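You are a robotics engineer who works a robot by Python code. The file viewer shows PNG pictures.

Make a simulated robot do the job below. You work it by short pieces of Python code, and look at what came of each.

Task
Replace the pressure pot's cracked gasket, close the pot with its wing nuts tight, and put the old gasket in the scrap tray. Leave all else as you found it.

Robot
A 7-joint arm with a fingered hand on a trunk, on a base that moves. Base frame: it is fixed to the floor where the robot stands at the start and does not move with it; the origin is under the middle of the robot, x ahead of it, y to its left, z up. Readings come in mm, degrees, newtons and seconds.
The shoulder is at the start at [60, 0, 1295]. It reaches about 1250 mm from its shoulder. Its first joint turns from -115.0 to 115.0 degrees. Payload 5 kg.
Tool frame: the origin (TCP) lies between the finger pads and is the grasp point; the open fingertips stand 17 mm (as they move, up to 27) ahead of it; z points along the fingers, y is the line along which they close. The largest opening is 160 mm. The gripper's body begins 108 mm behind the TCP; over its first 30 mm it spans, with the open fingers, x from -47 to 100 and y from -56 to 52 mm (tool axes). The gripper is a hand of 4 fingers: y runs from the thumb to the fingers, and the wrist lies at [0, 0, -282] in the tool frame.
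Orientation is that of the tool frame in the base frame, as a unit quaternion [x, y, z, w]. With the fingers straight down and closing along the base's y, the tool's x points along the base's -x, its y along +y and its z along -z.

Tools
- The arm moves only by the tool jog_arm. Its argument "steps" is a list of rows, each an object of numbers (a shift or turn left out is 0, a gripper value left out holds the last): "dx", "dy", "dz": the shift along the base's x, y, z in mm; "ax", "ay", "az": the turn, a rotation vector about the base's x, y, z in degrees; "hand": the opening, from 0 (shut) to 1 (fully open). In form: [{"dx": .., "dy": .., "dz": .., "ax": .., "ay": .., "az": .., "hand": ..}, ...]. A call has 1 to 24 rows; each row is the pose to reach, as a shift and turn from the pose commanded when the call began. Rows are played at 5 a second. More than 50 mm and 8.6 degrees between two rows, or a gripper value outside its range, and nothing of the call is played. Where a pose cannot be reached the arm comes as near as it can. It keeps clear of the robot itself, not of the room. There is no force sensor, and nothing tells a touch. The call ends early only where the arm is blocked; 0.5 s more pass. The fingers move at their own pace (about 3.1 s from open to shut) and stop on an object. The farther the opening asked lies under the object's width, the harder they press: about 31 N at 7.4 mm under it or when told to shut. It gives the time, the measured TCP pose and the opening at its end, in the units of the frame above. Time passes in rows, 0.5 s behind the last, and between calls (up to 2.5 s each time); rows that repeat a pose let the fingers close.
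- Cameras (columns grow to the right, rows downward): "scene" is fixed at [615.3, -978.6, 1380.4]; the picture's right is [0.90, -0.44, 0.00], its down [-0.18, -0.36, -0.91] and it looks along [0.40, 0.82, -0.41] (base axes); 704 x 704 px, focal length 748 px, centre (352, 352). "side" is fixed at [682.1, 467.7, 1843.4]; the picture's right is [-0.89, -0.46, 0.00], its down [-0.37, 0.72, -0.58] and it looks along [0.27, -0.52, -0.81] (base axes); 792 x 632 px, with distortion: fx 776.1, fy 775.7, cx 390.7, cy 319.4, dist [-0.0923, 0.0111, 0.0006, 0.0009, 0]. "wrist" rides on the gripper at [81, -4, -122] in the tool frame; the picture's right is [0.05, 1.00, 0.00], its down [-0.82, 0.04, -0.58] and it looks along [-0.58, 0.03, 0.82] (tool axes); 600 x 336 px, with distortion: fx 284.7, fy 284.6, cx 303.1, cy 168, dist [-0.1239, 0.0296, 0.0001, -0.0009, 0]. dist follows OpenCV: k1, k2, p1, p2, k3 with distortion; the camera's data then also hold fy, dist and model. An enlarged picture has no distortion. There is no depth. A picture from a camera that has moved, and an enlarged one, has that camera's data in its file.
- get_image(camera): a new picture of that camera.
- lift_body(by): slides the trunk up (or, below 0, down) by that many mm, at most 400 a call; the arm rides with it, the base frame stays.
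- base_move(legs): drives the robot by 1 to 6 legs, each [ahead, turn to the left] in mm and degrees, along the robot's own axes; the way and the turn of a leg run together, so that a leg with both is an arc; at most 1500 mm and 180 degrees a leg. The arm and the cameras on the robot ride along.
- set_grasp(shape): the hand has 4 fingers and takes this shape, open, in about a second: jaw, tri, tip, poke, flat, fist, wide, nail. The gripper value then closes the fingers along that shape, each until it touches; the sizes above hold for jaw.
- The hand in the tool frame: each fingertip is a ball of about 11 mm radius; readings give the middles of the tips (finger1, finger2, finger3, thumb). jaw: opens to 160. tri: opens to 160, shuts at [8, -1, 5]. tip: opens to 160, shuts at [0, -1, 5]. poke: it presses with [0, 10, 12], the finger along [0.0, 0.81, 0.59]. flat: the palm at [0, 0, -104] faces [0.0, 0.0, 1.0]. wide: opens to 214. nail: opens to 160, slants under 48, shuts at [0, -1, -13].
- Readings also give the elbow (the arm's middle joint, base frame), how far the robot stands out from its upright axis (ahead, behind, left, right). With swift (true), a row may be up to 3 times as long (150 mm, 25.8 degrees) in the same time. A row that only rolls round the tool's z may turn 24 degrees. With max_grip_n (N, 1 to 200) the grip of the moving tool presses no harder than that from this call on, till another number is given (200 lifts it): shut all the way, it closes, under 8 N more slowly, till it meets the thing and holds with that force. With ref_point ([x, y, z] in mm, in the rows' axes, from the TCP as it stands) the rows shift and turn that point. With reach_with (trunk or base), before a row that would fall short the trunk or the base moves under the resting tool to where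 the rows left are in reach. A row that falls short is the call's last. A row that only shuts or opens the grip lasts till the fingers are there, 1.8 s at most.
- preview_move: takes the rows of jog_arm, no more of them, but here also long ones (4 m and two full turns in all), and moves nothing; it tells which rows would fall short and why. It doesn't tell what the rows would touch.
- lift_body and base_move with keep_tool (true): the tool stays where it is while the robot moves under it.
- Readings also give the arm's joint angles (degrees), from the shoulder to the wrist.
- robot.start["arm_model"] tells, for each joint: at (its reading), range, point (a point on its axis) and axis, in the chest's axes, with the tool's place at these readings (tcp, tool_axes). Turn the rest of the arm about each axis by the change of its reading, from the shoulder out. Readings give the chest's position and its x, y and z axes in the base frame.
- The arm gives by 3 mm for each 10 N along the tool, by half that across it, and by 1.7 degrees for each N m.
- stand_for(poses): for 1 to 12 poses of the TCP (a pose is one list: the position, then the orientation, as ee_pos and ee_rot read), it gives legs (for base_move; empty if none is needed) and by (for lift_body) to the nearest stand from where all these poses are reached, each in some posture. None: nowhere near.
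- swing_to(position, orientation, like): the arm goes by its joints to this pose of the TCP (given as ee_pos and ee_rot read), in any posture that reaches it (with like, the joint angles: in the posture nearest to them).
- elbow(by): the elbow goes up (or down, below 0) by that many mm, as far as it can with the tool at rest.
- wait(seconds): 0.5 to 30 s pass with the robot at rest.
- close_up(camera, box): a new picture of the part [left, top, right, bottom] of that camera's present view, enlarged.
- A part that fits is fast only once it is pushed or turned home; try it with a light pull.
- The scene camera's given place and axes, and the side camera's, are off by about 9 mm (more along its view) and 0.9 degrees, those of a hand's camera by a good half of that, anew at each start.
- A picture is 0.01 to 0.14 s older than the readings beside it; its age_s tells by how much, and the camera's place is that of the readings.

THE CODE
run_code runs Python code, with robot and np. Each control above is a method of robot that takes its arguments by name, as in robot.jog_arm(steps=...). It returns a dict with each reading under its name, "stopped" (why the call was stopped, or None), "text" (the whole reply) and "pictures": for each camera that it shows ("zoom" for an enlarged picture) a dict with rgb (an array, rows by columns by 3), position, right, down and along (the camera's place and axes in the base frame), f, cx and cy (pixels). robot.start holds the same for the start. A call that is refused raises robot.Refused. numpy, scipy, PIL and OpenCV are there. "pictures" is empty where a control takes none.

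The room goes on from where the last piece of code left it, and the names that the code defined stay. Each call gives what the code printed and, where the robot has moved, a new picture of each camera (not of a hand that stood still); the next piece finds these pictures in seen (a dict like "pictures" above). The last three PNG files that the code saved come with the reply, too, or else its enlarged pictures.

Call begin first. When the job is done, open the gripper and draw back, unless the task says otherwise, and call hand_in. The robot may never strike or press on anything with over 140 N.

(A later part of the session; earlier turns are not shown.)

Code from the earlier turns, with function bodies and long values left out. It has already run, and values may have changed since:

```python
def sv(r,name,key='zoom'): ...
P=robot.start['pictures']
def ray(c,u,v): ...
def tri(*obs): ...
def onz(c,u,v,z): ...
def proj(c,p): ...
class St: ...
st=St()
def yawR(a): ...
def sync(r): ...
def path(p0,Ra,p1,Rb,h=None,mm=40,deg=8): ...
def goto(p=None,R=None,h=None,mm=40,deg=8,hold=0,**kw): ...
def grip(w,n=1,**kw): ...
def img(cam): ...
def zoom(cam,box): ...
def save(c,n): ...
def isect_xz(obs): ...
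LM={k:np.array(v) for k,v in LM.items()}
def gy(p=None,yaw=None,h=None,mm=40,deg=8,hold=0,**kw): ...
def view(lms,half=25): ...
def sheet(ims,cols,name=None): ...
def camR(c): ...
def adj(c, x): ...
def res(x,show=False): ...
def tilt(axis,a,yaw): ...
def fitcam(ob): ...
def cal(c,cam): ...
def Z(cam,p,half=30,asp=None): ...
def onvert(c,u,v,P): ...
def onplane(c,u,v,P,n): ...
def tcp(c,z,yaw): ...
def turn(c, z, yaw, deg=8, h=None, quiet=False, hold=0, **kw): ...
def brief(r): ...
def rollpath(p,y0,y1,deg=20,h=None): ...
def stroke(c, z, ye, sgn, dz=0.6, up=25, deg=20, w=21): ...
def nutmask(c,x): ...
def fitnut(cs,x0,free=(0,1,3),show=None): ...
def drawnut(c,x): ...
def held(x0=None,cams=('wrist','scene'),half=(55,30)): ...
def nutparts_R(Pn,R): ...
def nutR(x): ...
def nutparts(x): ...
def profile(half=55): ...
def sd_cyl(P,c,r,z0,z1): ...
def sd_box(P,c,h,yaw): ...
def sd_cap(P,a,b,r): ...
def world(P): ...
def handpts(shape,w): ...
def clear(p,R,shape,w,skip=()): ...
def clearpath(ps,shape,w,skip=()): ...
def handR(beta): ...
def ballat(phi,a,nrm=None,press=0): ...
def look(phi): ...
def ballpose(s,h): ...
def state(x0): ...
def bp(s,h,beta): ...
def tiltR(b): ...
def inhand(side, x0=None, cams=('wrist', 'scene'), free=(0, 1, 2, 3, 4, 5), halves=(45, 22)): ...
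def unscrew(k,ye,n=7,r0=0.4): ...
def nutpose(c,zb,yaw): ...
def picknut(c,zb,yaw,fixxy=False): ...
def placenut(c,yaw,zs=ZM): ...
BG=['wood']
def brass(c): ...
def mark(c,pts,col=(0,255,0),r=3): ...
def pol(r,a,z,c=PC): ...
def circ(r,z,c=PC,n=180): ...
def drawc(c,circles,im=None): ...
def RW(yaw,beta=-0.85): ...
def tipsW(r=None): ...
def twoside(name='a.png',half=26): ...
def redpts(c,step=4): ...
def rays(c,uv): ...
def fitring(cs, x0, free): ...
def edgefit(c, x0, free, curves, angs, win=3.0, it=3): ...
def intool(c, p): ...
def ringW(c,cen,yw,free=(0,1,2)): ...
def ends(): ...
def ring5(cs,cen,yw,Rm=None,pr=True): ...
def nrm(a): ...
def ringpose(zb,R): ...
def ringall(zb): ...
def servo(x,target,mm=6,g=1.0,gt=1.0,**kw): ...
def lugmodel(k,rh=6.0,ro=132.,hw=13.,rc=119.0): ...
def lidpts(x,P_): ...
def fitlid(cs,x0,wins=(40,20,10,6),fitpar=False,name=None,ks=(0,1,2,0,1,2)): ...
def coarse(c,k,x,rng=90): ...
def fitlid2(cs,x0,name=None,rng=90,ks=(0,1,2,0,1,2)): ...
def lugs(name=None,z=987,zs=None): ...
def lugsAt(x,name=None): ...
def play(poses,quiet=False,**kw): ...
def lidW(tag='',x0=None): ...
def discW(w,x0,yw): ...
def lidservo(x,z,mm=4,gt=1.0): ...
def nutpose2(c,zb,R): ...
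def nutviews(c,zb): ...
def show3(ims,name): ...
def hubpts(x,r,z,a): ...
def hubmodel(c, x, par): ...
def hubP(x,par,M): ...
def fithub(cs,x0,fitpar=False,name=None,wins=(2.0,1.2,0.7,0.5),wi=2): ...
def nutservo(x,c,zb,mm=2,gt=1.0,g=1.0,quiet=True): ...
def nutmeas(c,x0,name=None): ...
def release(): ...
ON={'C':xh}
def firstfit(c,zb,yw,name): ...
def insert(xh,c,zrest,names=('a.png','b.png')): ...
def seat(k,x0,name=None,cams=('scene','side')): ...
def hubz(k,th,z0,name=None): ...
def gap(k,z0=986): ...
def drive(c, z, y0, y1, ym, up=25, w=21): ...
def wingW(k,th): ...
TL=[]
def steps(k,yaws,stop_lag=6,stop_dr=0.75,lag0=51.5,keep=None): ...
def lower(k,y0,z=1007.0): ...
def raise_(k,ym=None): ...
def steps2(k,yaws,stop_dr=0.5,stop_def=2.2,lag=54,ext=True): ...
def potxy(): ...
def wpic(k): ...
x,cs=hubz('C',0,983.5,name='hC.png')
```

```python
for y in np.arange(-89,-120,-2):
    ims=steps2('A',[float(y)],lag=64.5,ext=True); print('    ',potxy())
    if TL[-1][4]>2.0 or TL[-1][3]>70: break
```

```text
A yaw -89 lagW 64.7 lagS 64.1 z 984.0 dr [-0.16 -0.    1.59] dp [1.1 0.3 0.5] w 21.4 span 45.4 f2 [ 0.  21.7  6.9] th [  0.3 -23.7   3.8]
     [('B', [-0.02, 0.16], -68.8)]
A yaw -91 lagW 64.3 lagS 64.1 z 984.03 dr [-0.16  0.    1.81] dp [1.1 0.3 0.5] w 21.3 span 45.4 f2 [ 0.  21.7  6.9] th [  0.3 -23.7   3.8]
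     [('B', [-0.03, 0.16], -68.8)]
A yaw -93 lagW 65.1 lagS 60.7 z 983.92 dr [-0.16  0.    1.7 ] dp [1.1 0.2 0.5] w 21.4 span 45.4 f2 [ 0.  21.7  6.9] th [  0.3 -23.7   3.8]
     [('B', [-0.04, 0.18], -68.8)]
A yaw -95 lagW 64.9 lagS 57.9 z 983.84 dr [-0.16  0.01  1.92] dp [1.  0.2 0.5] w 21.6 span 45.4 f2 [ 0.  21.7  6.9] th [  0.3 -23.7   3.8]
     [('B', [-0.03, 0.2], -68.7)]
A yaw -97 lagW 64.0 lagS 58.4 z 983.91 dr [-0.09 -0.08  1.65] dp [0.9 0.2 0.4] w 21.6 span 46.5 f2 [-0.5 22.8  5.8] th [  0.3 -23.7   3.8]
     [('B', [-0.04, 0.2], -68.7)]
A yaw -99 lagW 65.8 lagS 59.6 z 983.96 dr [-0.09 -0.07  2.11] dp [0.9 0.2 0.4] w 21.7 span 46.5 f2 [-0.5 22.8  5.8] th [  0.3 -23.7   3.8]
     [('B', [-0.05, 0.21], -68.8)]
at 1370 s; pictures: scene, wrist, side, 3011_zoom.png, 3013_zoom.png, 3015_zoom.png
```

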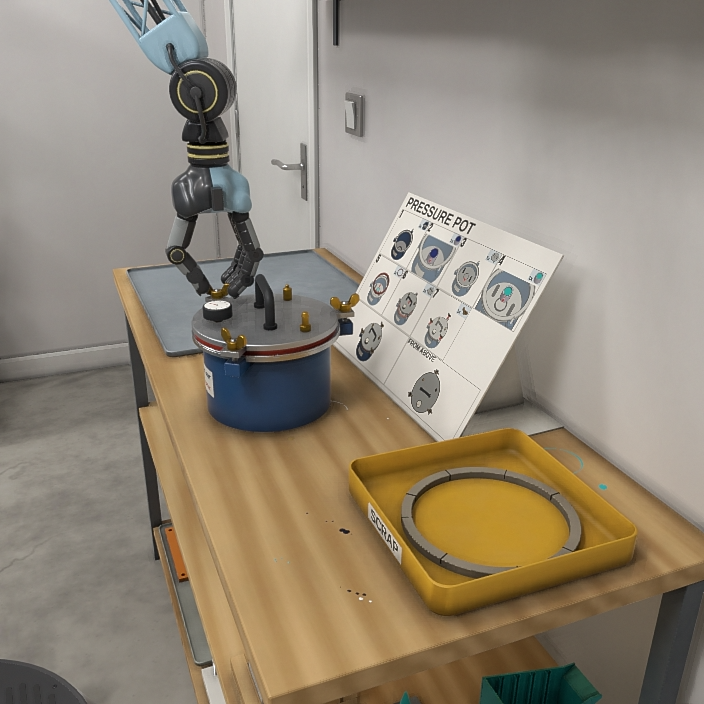

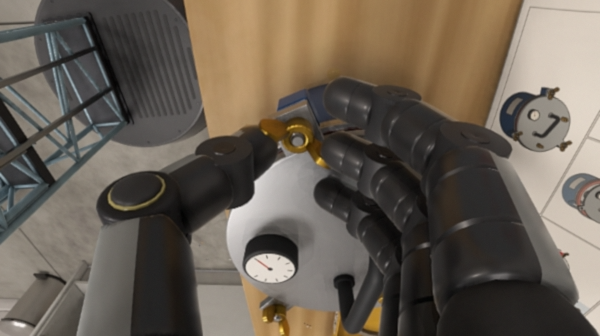

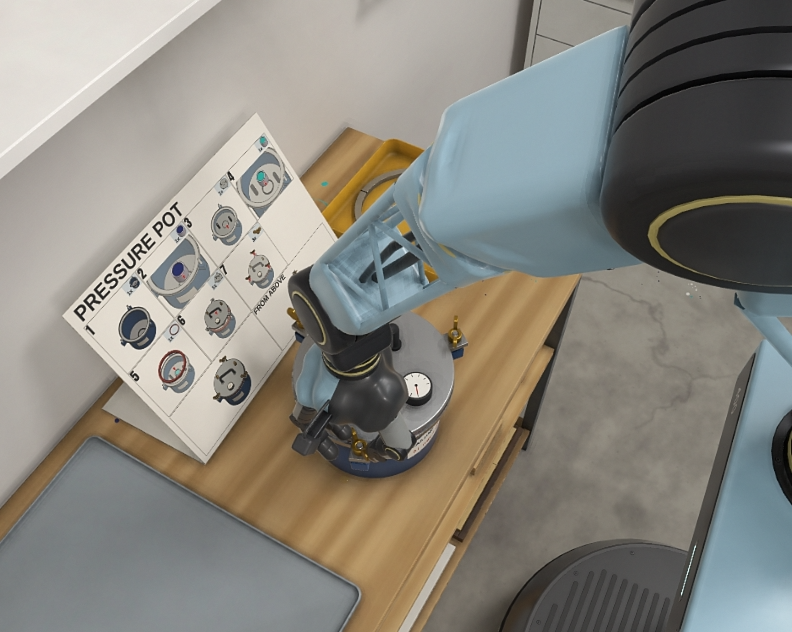

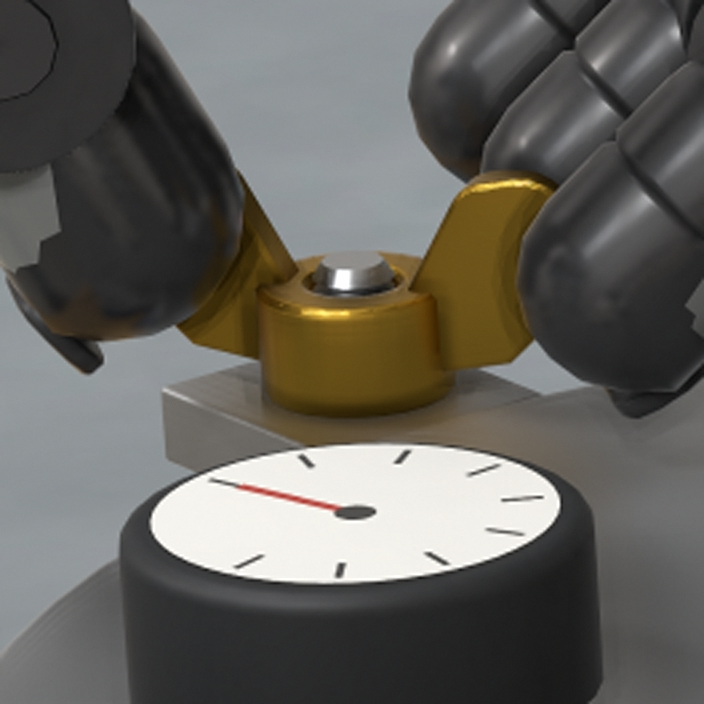

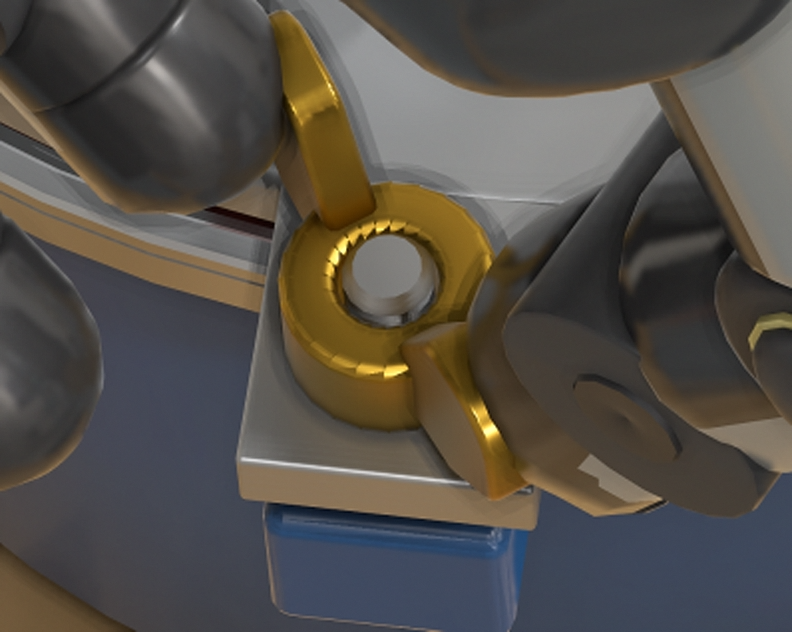

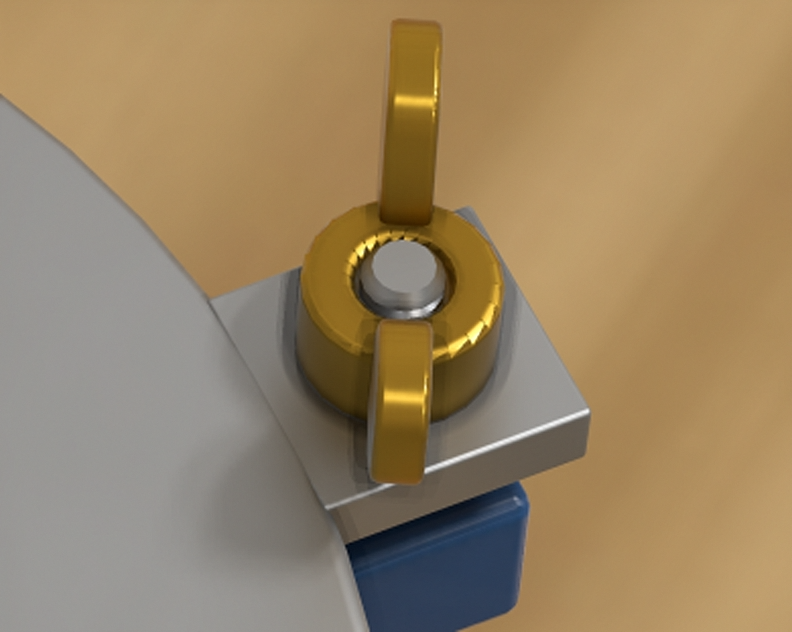

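```python
raise_('A')
gy(np.r_[LM['A'][:2],1068],mm=20,quiet=True)
gy(None,-90,deg=20,quiet=True)
gy(np.r_[LM['B'][:2],1068],mm=30,quiet=True,hold=1)
x,cs=hubz('A',-34,983.5,name='hA.png'); print('A',np.round(x,2))
lower('B',-90,1006.4)
TL.append(('-',0,0,0,0))
WTH={'A':-34,'C':1}
for y in [-116,-122,-126,-128,-130,-131.5,-133,-134.5,-136,-137.5,-139]:
    ims=steps2('B',[float(y)],lag=min(63,-69-y),ext=True); print('    ',potxy())
    if TL[-1][4]>1.75 or TL[-1][3]>70: break
```

```text
A [909.62 110.41 983.82 -37.55   0.     0.  ]
B yaw -116 lagW 53.7 lagS 47.2 z 983.21 dr [-0.16  0.04 -0.3 ] dp [0.3 0.5 1. ] w 21.4 span 43.6 f2 [-0.4 20.9  5.8] th [  0.1 -22.7   4.3]
     [('A', [0.97, 0.06], -35.5), ('C', [0.18, -0.25], -0.2)]
B yaw -122 lagW 58.2 lagS 53.3 z 983.21 dr [ 0.04  0.16 -0.1 ] dp [ 0.2 -0.2  0.9] w 21.6 span 45.1 f2 [-0.4 20.9  5.8] th [  0.  -24.2   4.8]
     [('A', [0.97, 0.05], -35.5), ('C', [0.19, -0.26], -0.4)]
B yaw -126 lagW 61.6 lagS 57.1 z 983.21 dr [0.1  0.05 0.  ] dp [ 0.1 -0.5  1.3] w 20.7 span 46.1 f2 [-0.4 20.9  5.8] th [ -0.5 -25.2   4.7]
     [('A', [0.98, 0.07], -35.4), ('C', [0.2, -0.24], -0.2)]
B yaw -128 lagW 62.6 lagS 60.2 z 983.32 dr [-0.1   0.21  0.57] dp [-0.1 -0.7  1. ] w 22.1 span 45.2 f2 [-0.1 20.6  5.9] th [ -0.5 -24.6   3.4]
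     [('A', [0.99, 0.08], -35.4), ('C', [0.2, -0.24], -0.3)]
B yaw -130 lagW 64.9 lagS 62.1 z 983.35 dr [-0.2   0.16  0.67] dp [-0.4  0.7  1.3] w 22.5 span 46.0 f2 [ 0.  21.4  6.8] th [ -0.5 -24.6   3.4]
     [('A', [1.0, 0.06], -35.5), ('C', [0.21, -0.24], -0.3)]
B yaw -132 lagW 66.4 lagS 63.5 z 983.45 dr [-0.14  0.31  1.19] dp [-2.4  0.3  0.9] w 21.8 span 47.0 f2 [-0.6 23.1  6.2] th [  0.5 -23.9   3.3]
     [('A', [1.01, 0.05], -35.5), ('C', [0.23, -0.25], -0.4)]
B yaw -133 lagW 67.5 lagS 65.1 z 983.44 dr [-0.45  0.18  1.93] dp [-2.1 -0.   1.4] w 20.5 span 46.3 f2 [ 0.  22.2  7.7] th [  0.  -24.1   4.3]
     [('A', [1.03, 0.08], -35.5), ('C', [0.23, -0.25], -0.3)]
at 1383 s; pictures: scene, wrist, side, hA.png
```

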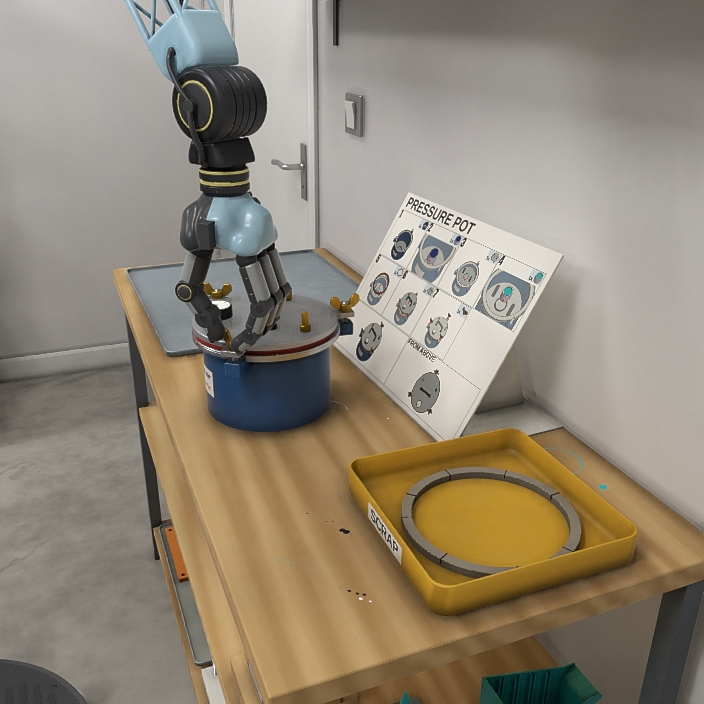

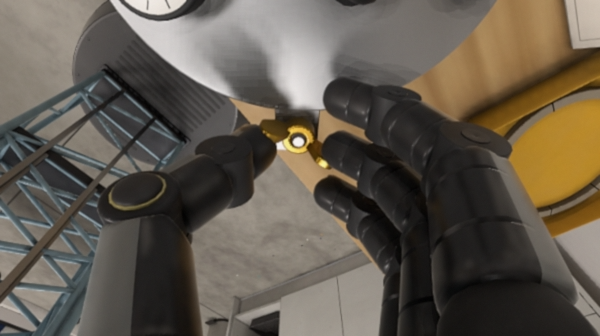

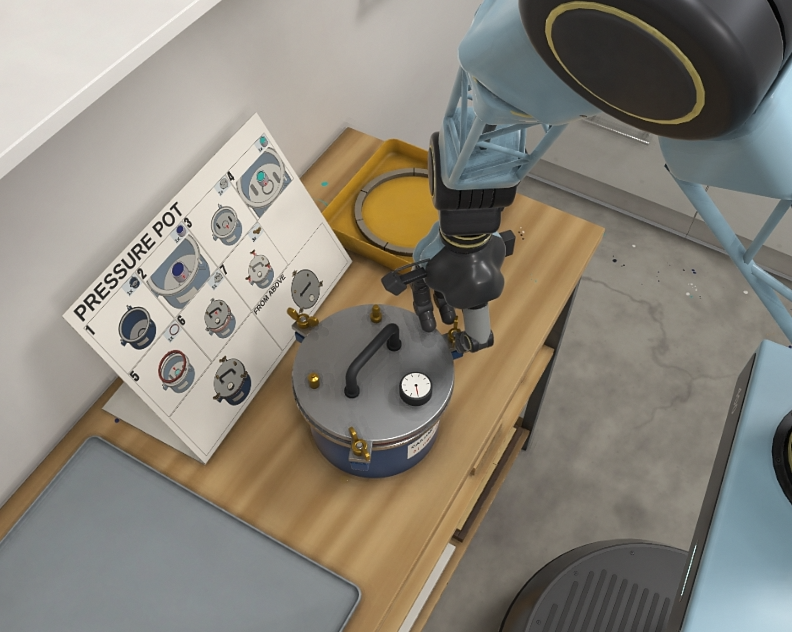

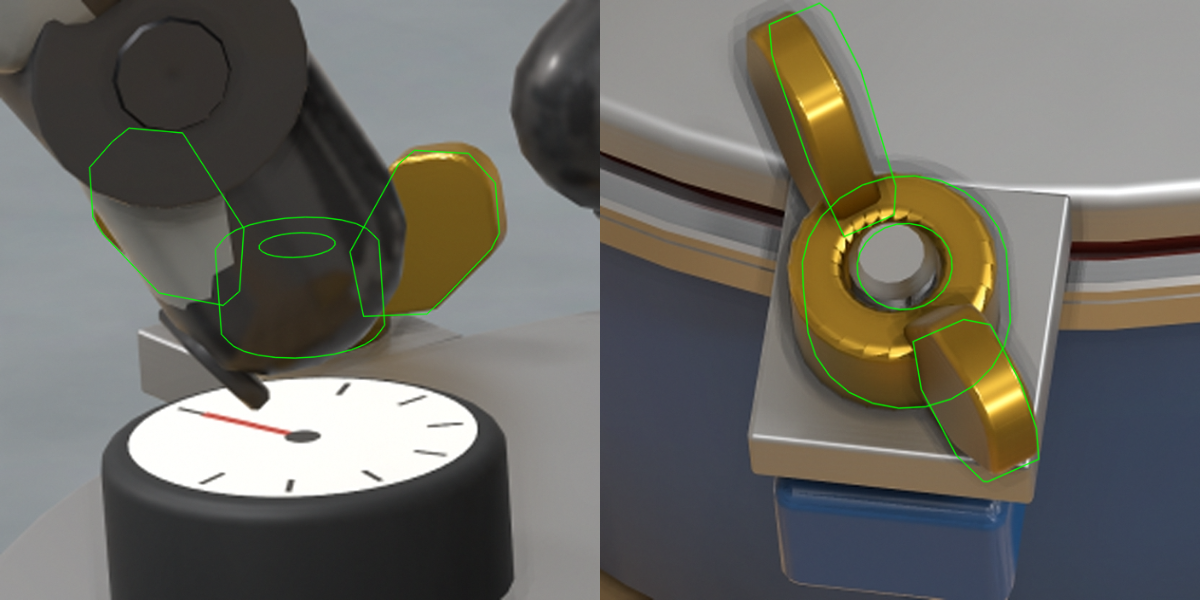

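```python
raise_('B')
gy(np.r_[LM['B'][:2],1085],mm=20,quiet=True)
gy([800,-150,1130],-90,mm=30,deg=8,quiet=True,hold=1)
print(st.r['ee_pos'],st.r['elbow'])
S={}
for k,th in [('A',-35),('B',-69),('C',0)]:
    c=ON[k]; q=np.array([c[0],c[1],987]); cs=[Z('scene',q,18),Z('side',q,22)]; BG[0]='wood'
    x,ims=fitnut(cs,[c[0],c[1],983.5,th,0,0],free=(0,1,2,3)); print(k,np.round(x,2),'shift',np.round(x[:3]-np.array(c[:3]),2))
    S[k]=cs; show3([cs[0]['rgb'],cs[1]['rgb']],'f'+k+'.png')
```

```text
[800.2, -147.6, 1130.1] [557.4, 50.7, 1755.5]
A [909.79 110.54 983.66 -37.43   0.     0.  ] shift [ 0.17  0.13 -1.03]
B [874.16 -91.66 983.64 -69.08   0.     0.  ] shift [-0.24  0.39 -0.47]
C [1067.74  -22.6   983.15    1.83    0.      0.  ] shift [-0.08 -0.55 -1.29]
at 1387 s; pictures: scene, wrist, side, fA.png, fB.png, fC.png
```

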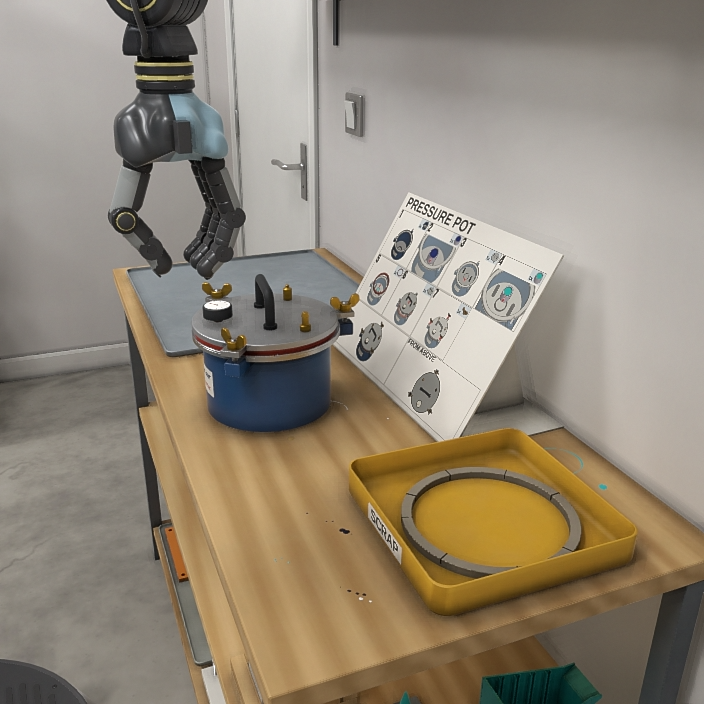

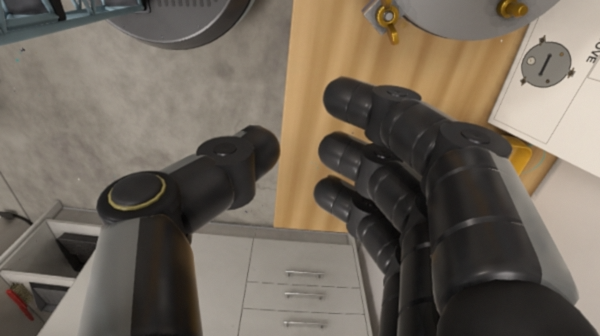

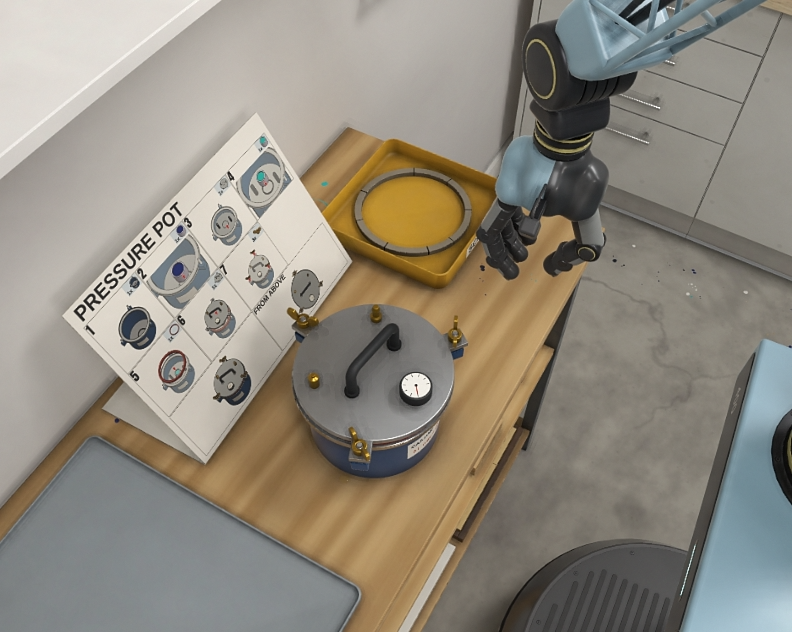

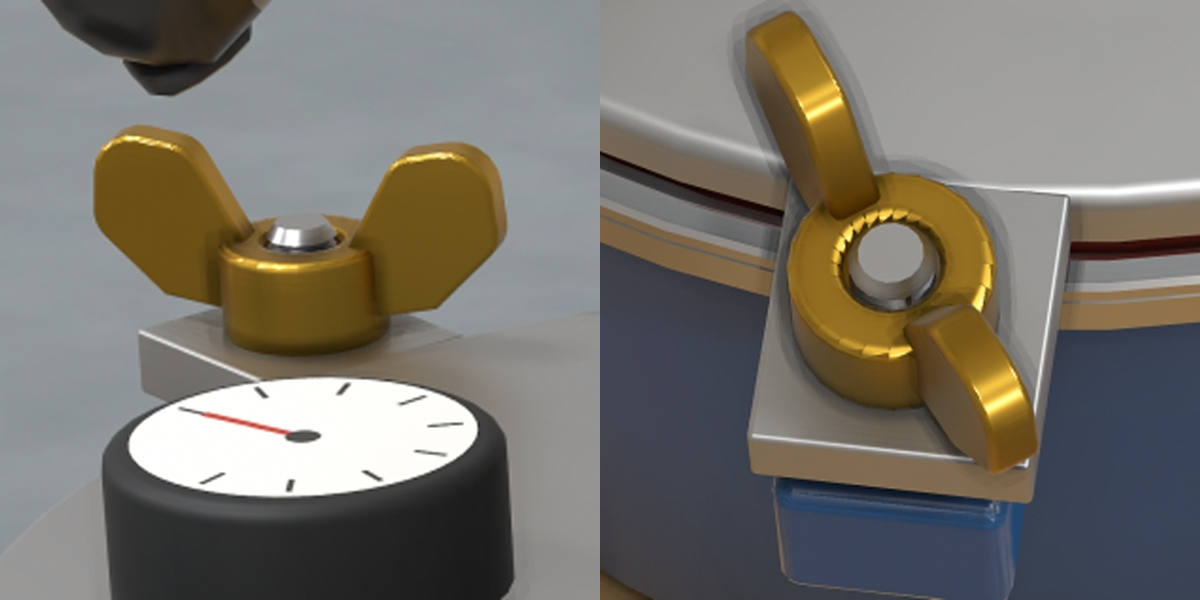

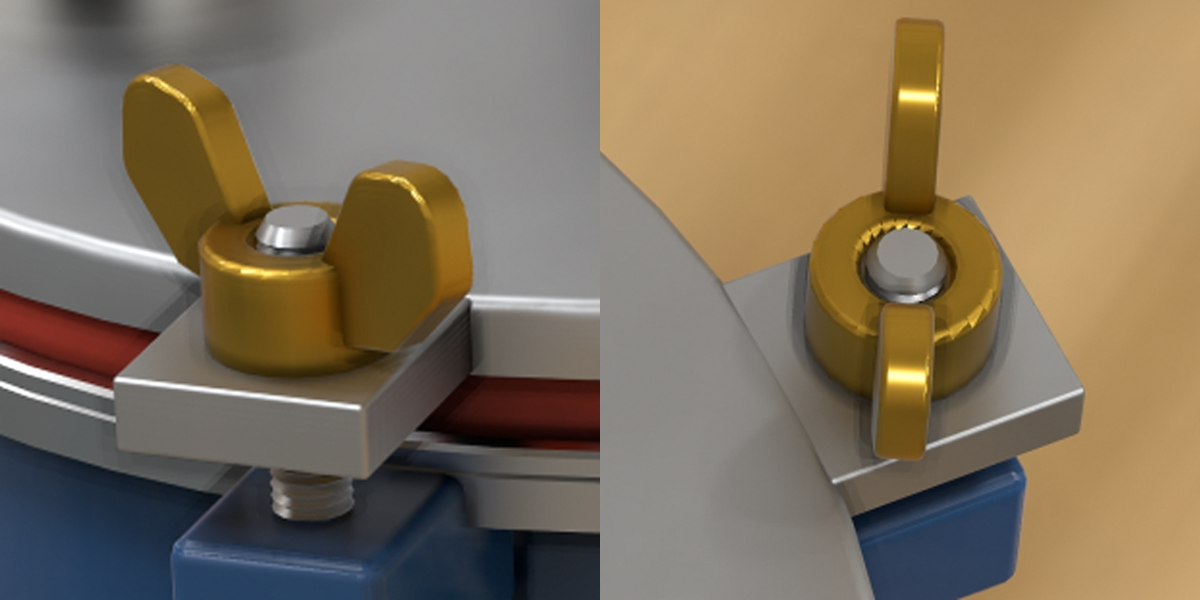

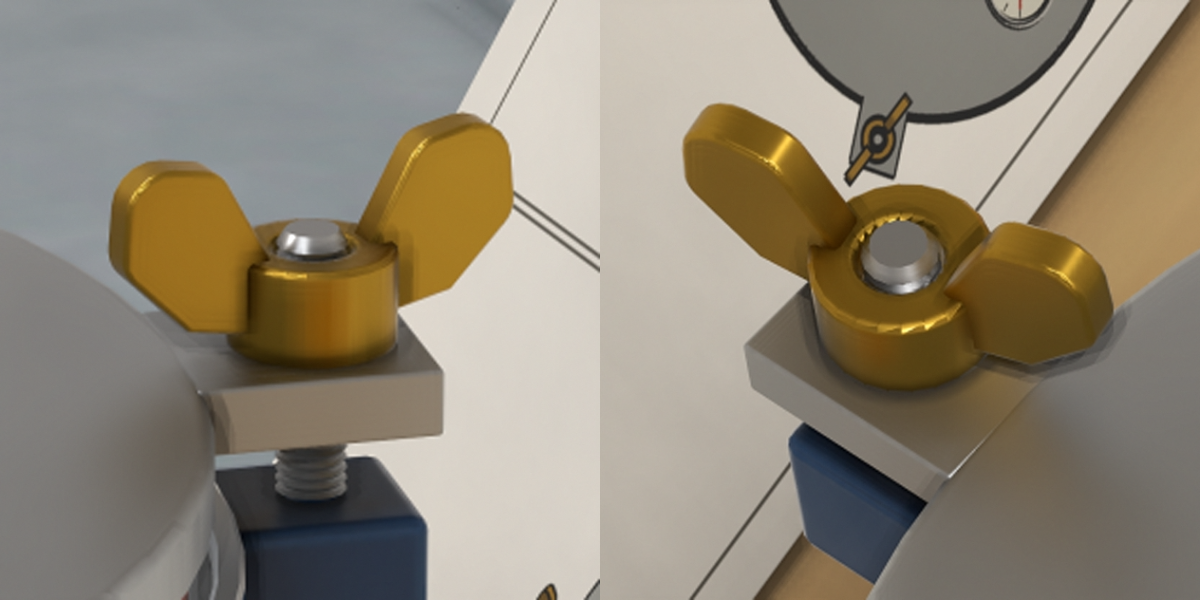

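```python
gy([760,-150,1220],-90,h=1.0,mm=25,deg=8,quiet=True,hold=2)
r=grip(160,4,quiet=True)
print(r['ee_pos'],r['gripper_width'])
robot.wait(seconds=3)
print(type(P), list(P.keys()) if hasattr(P,'keys') else '')
sc=robot.get_image(camera='scene')['pictures']['scene']['rgb']; sd=robot.get_image(camera='side')['pictures']['side']['rgb']
save(np.hstack([P['scene']['rgb'],sc]),'cmp_scene.png')
save(np.hstack([P['side']['rgb'],sd]),'cmp_side.png')
z1=Z('scene',[950,0,960],150)['rgb']; z2=Z('side',[950,0,975],170)['rgb']
show3([z1,z2],'pot.png')
```

```text
[761.4, -148.0, 1221.4] 159.8
<class 'dict'> ['scene', 'wrist', 'side']
at 1393 s; pictures: scene, wrist, side, cmp_scene.png, cmp_side.png, pot.png
```

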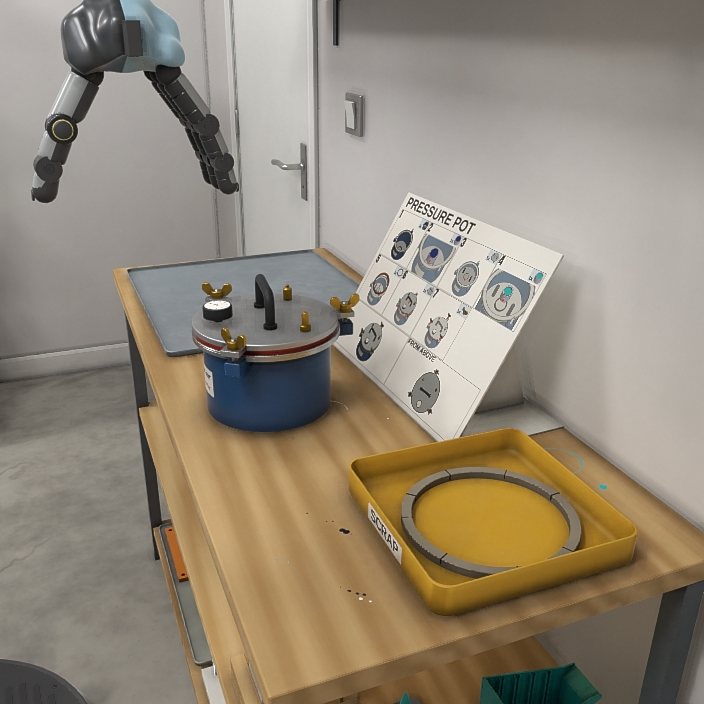

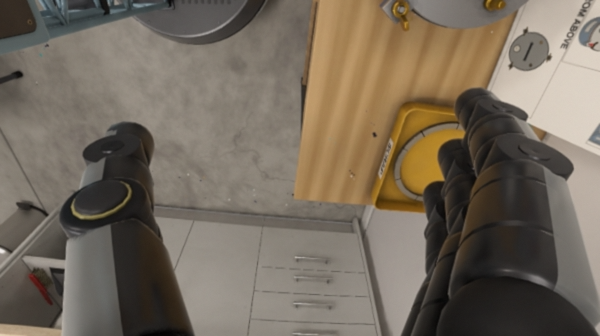

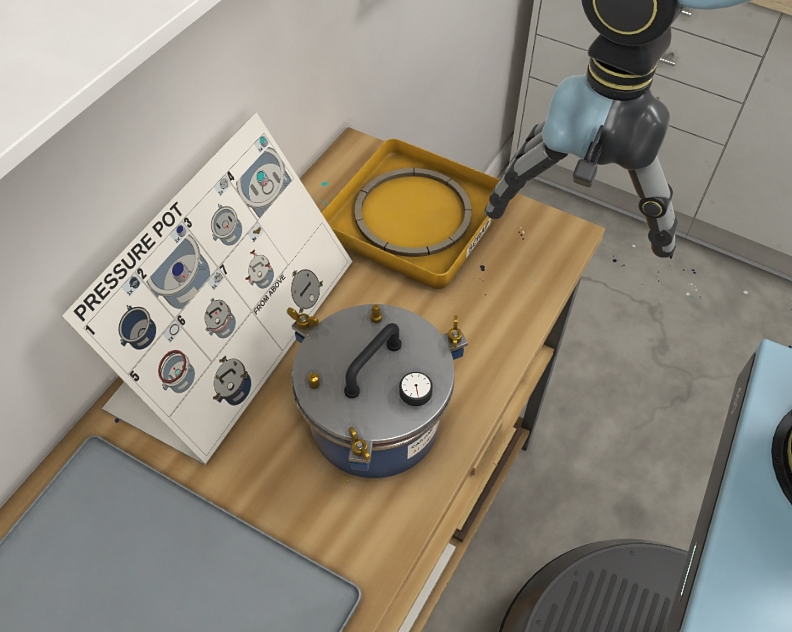

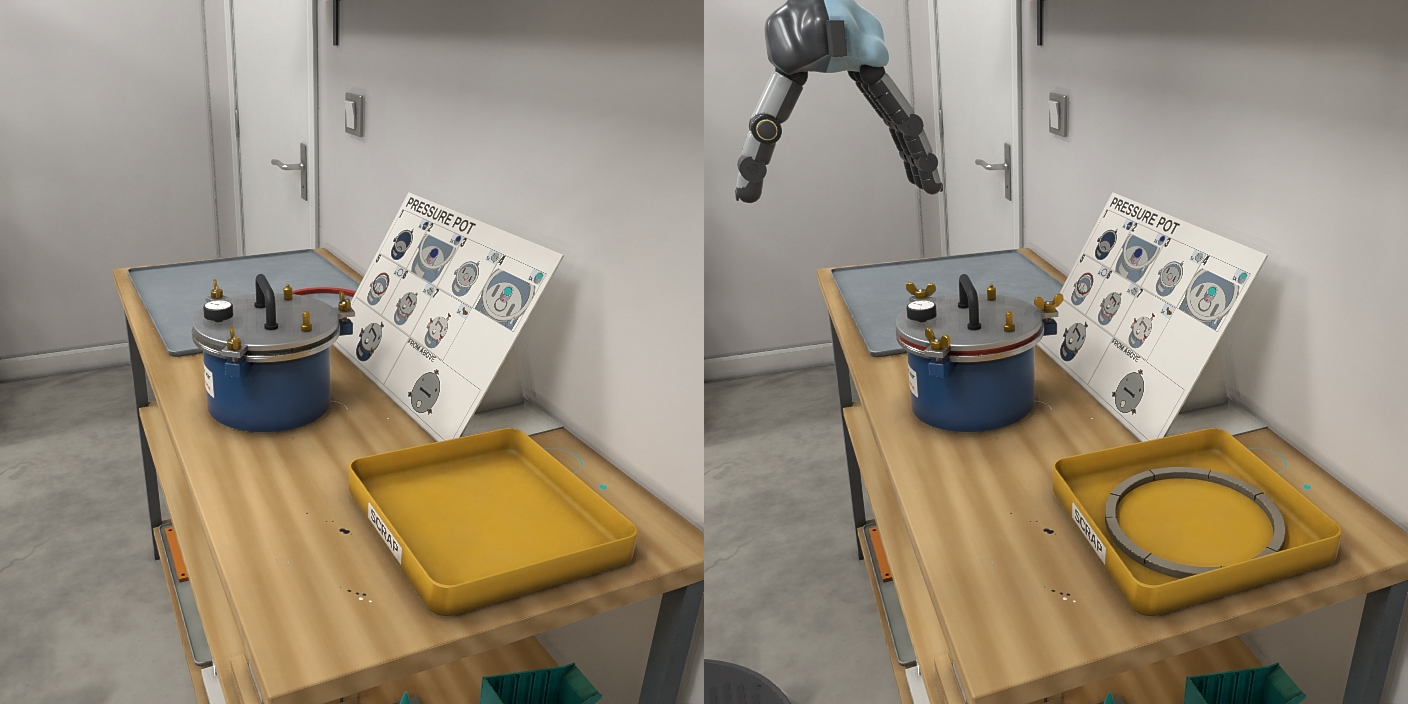

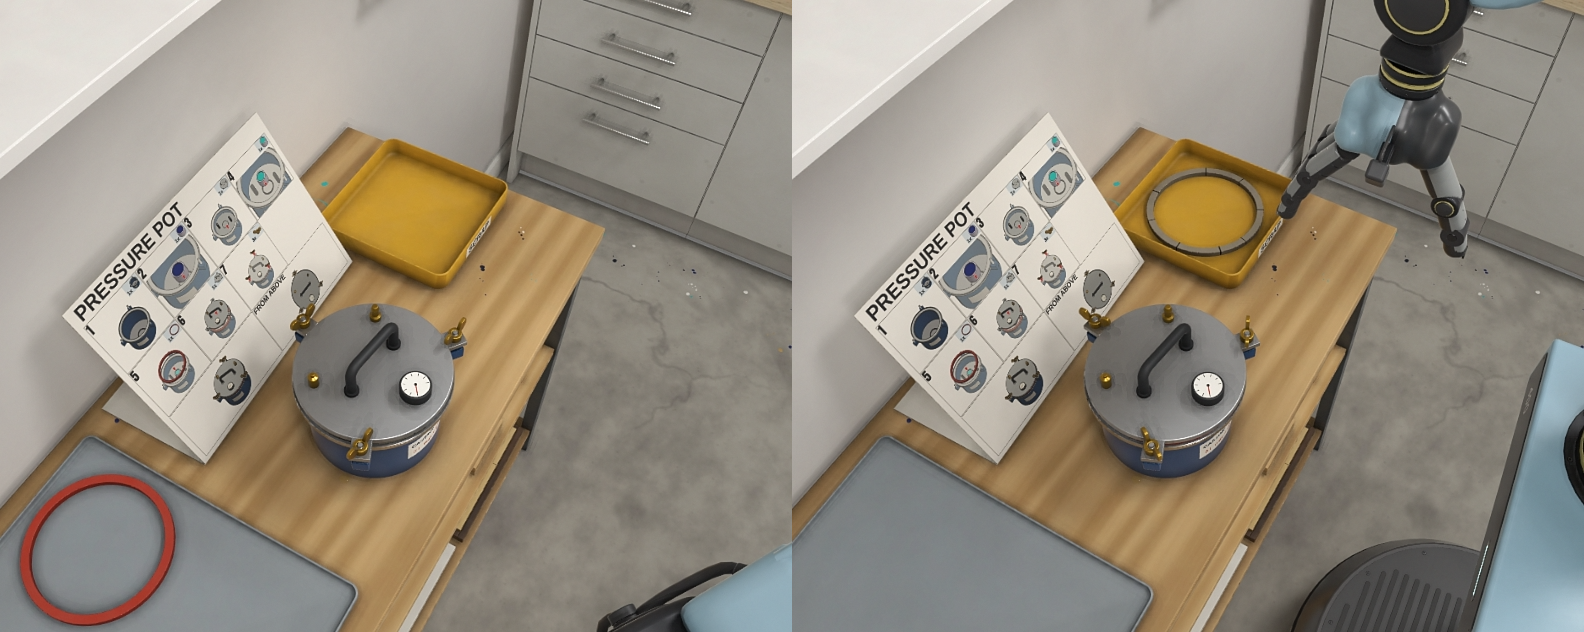

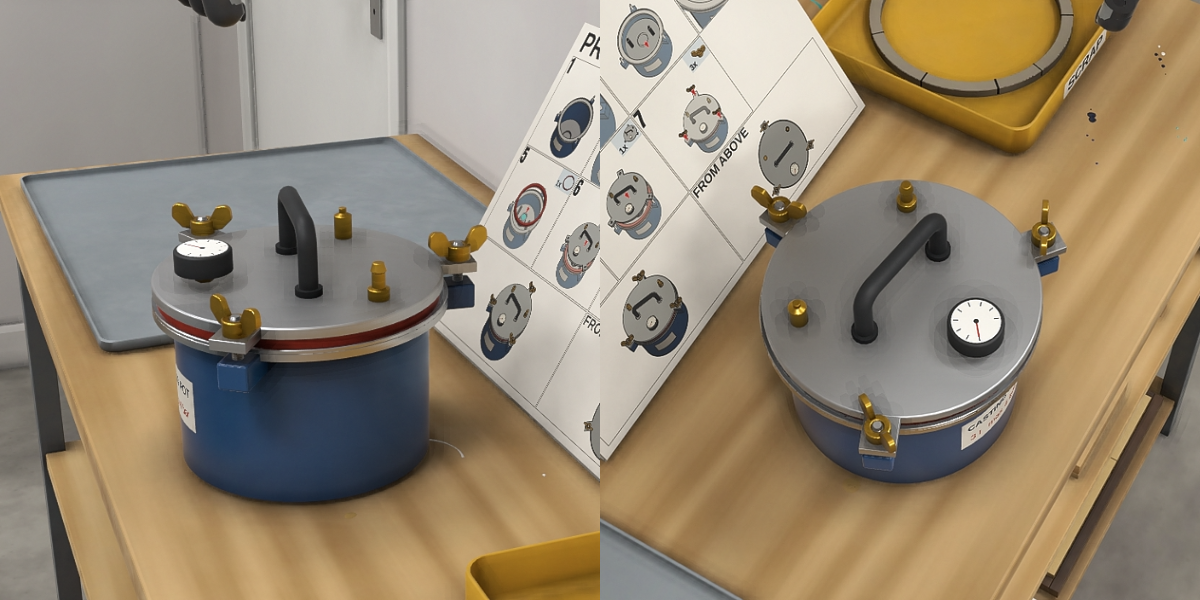

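Request:
hand_in()

```text
Handed in.
```

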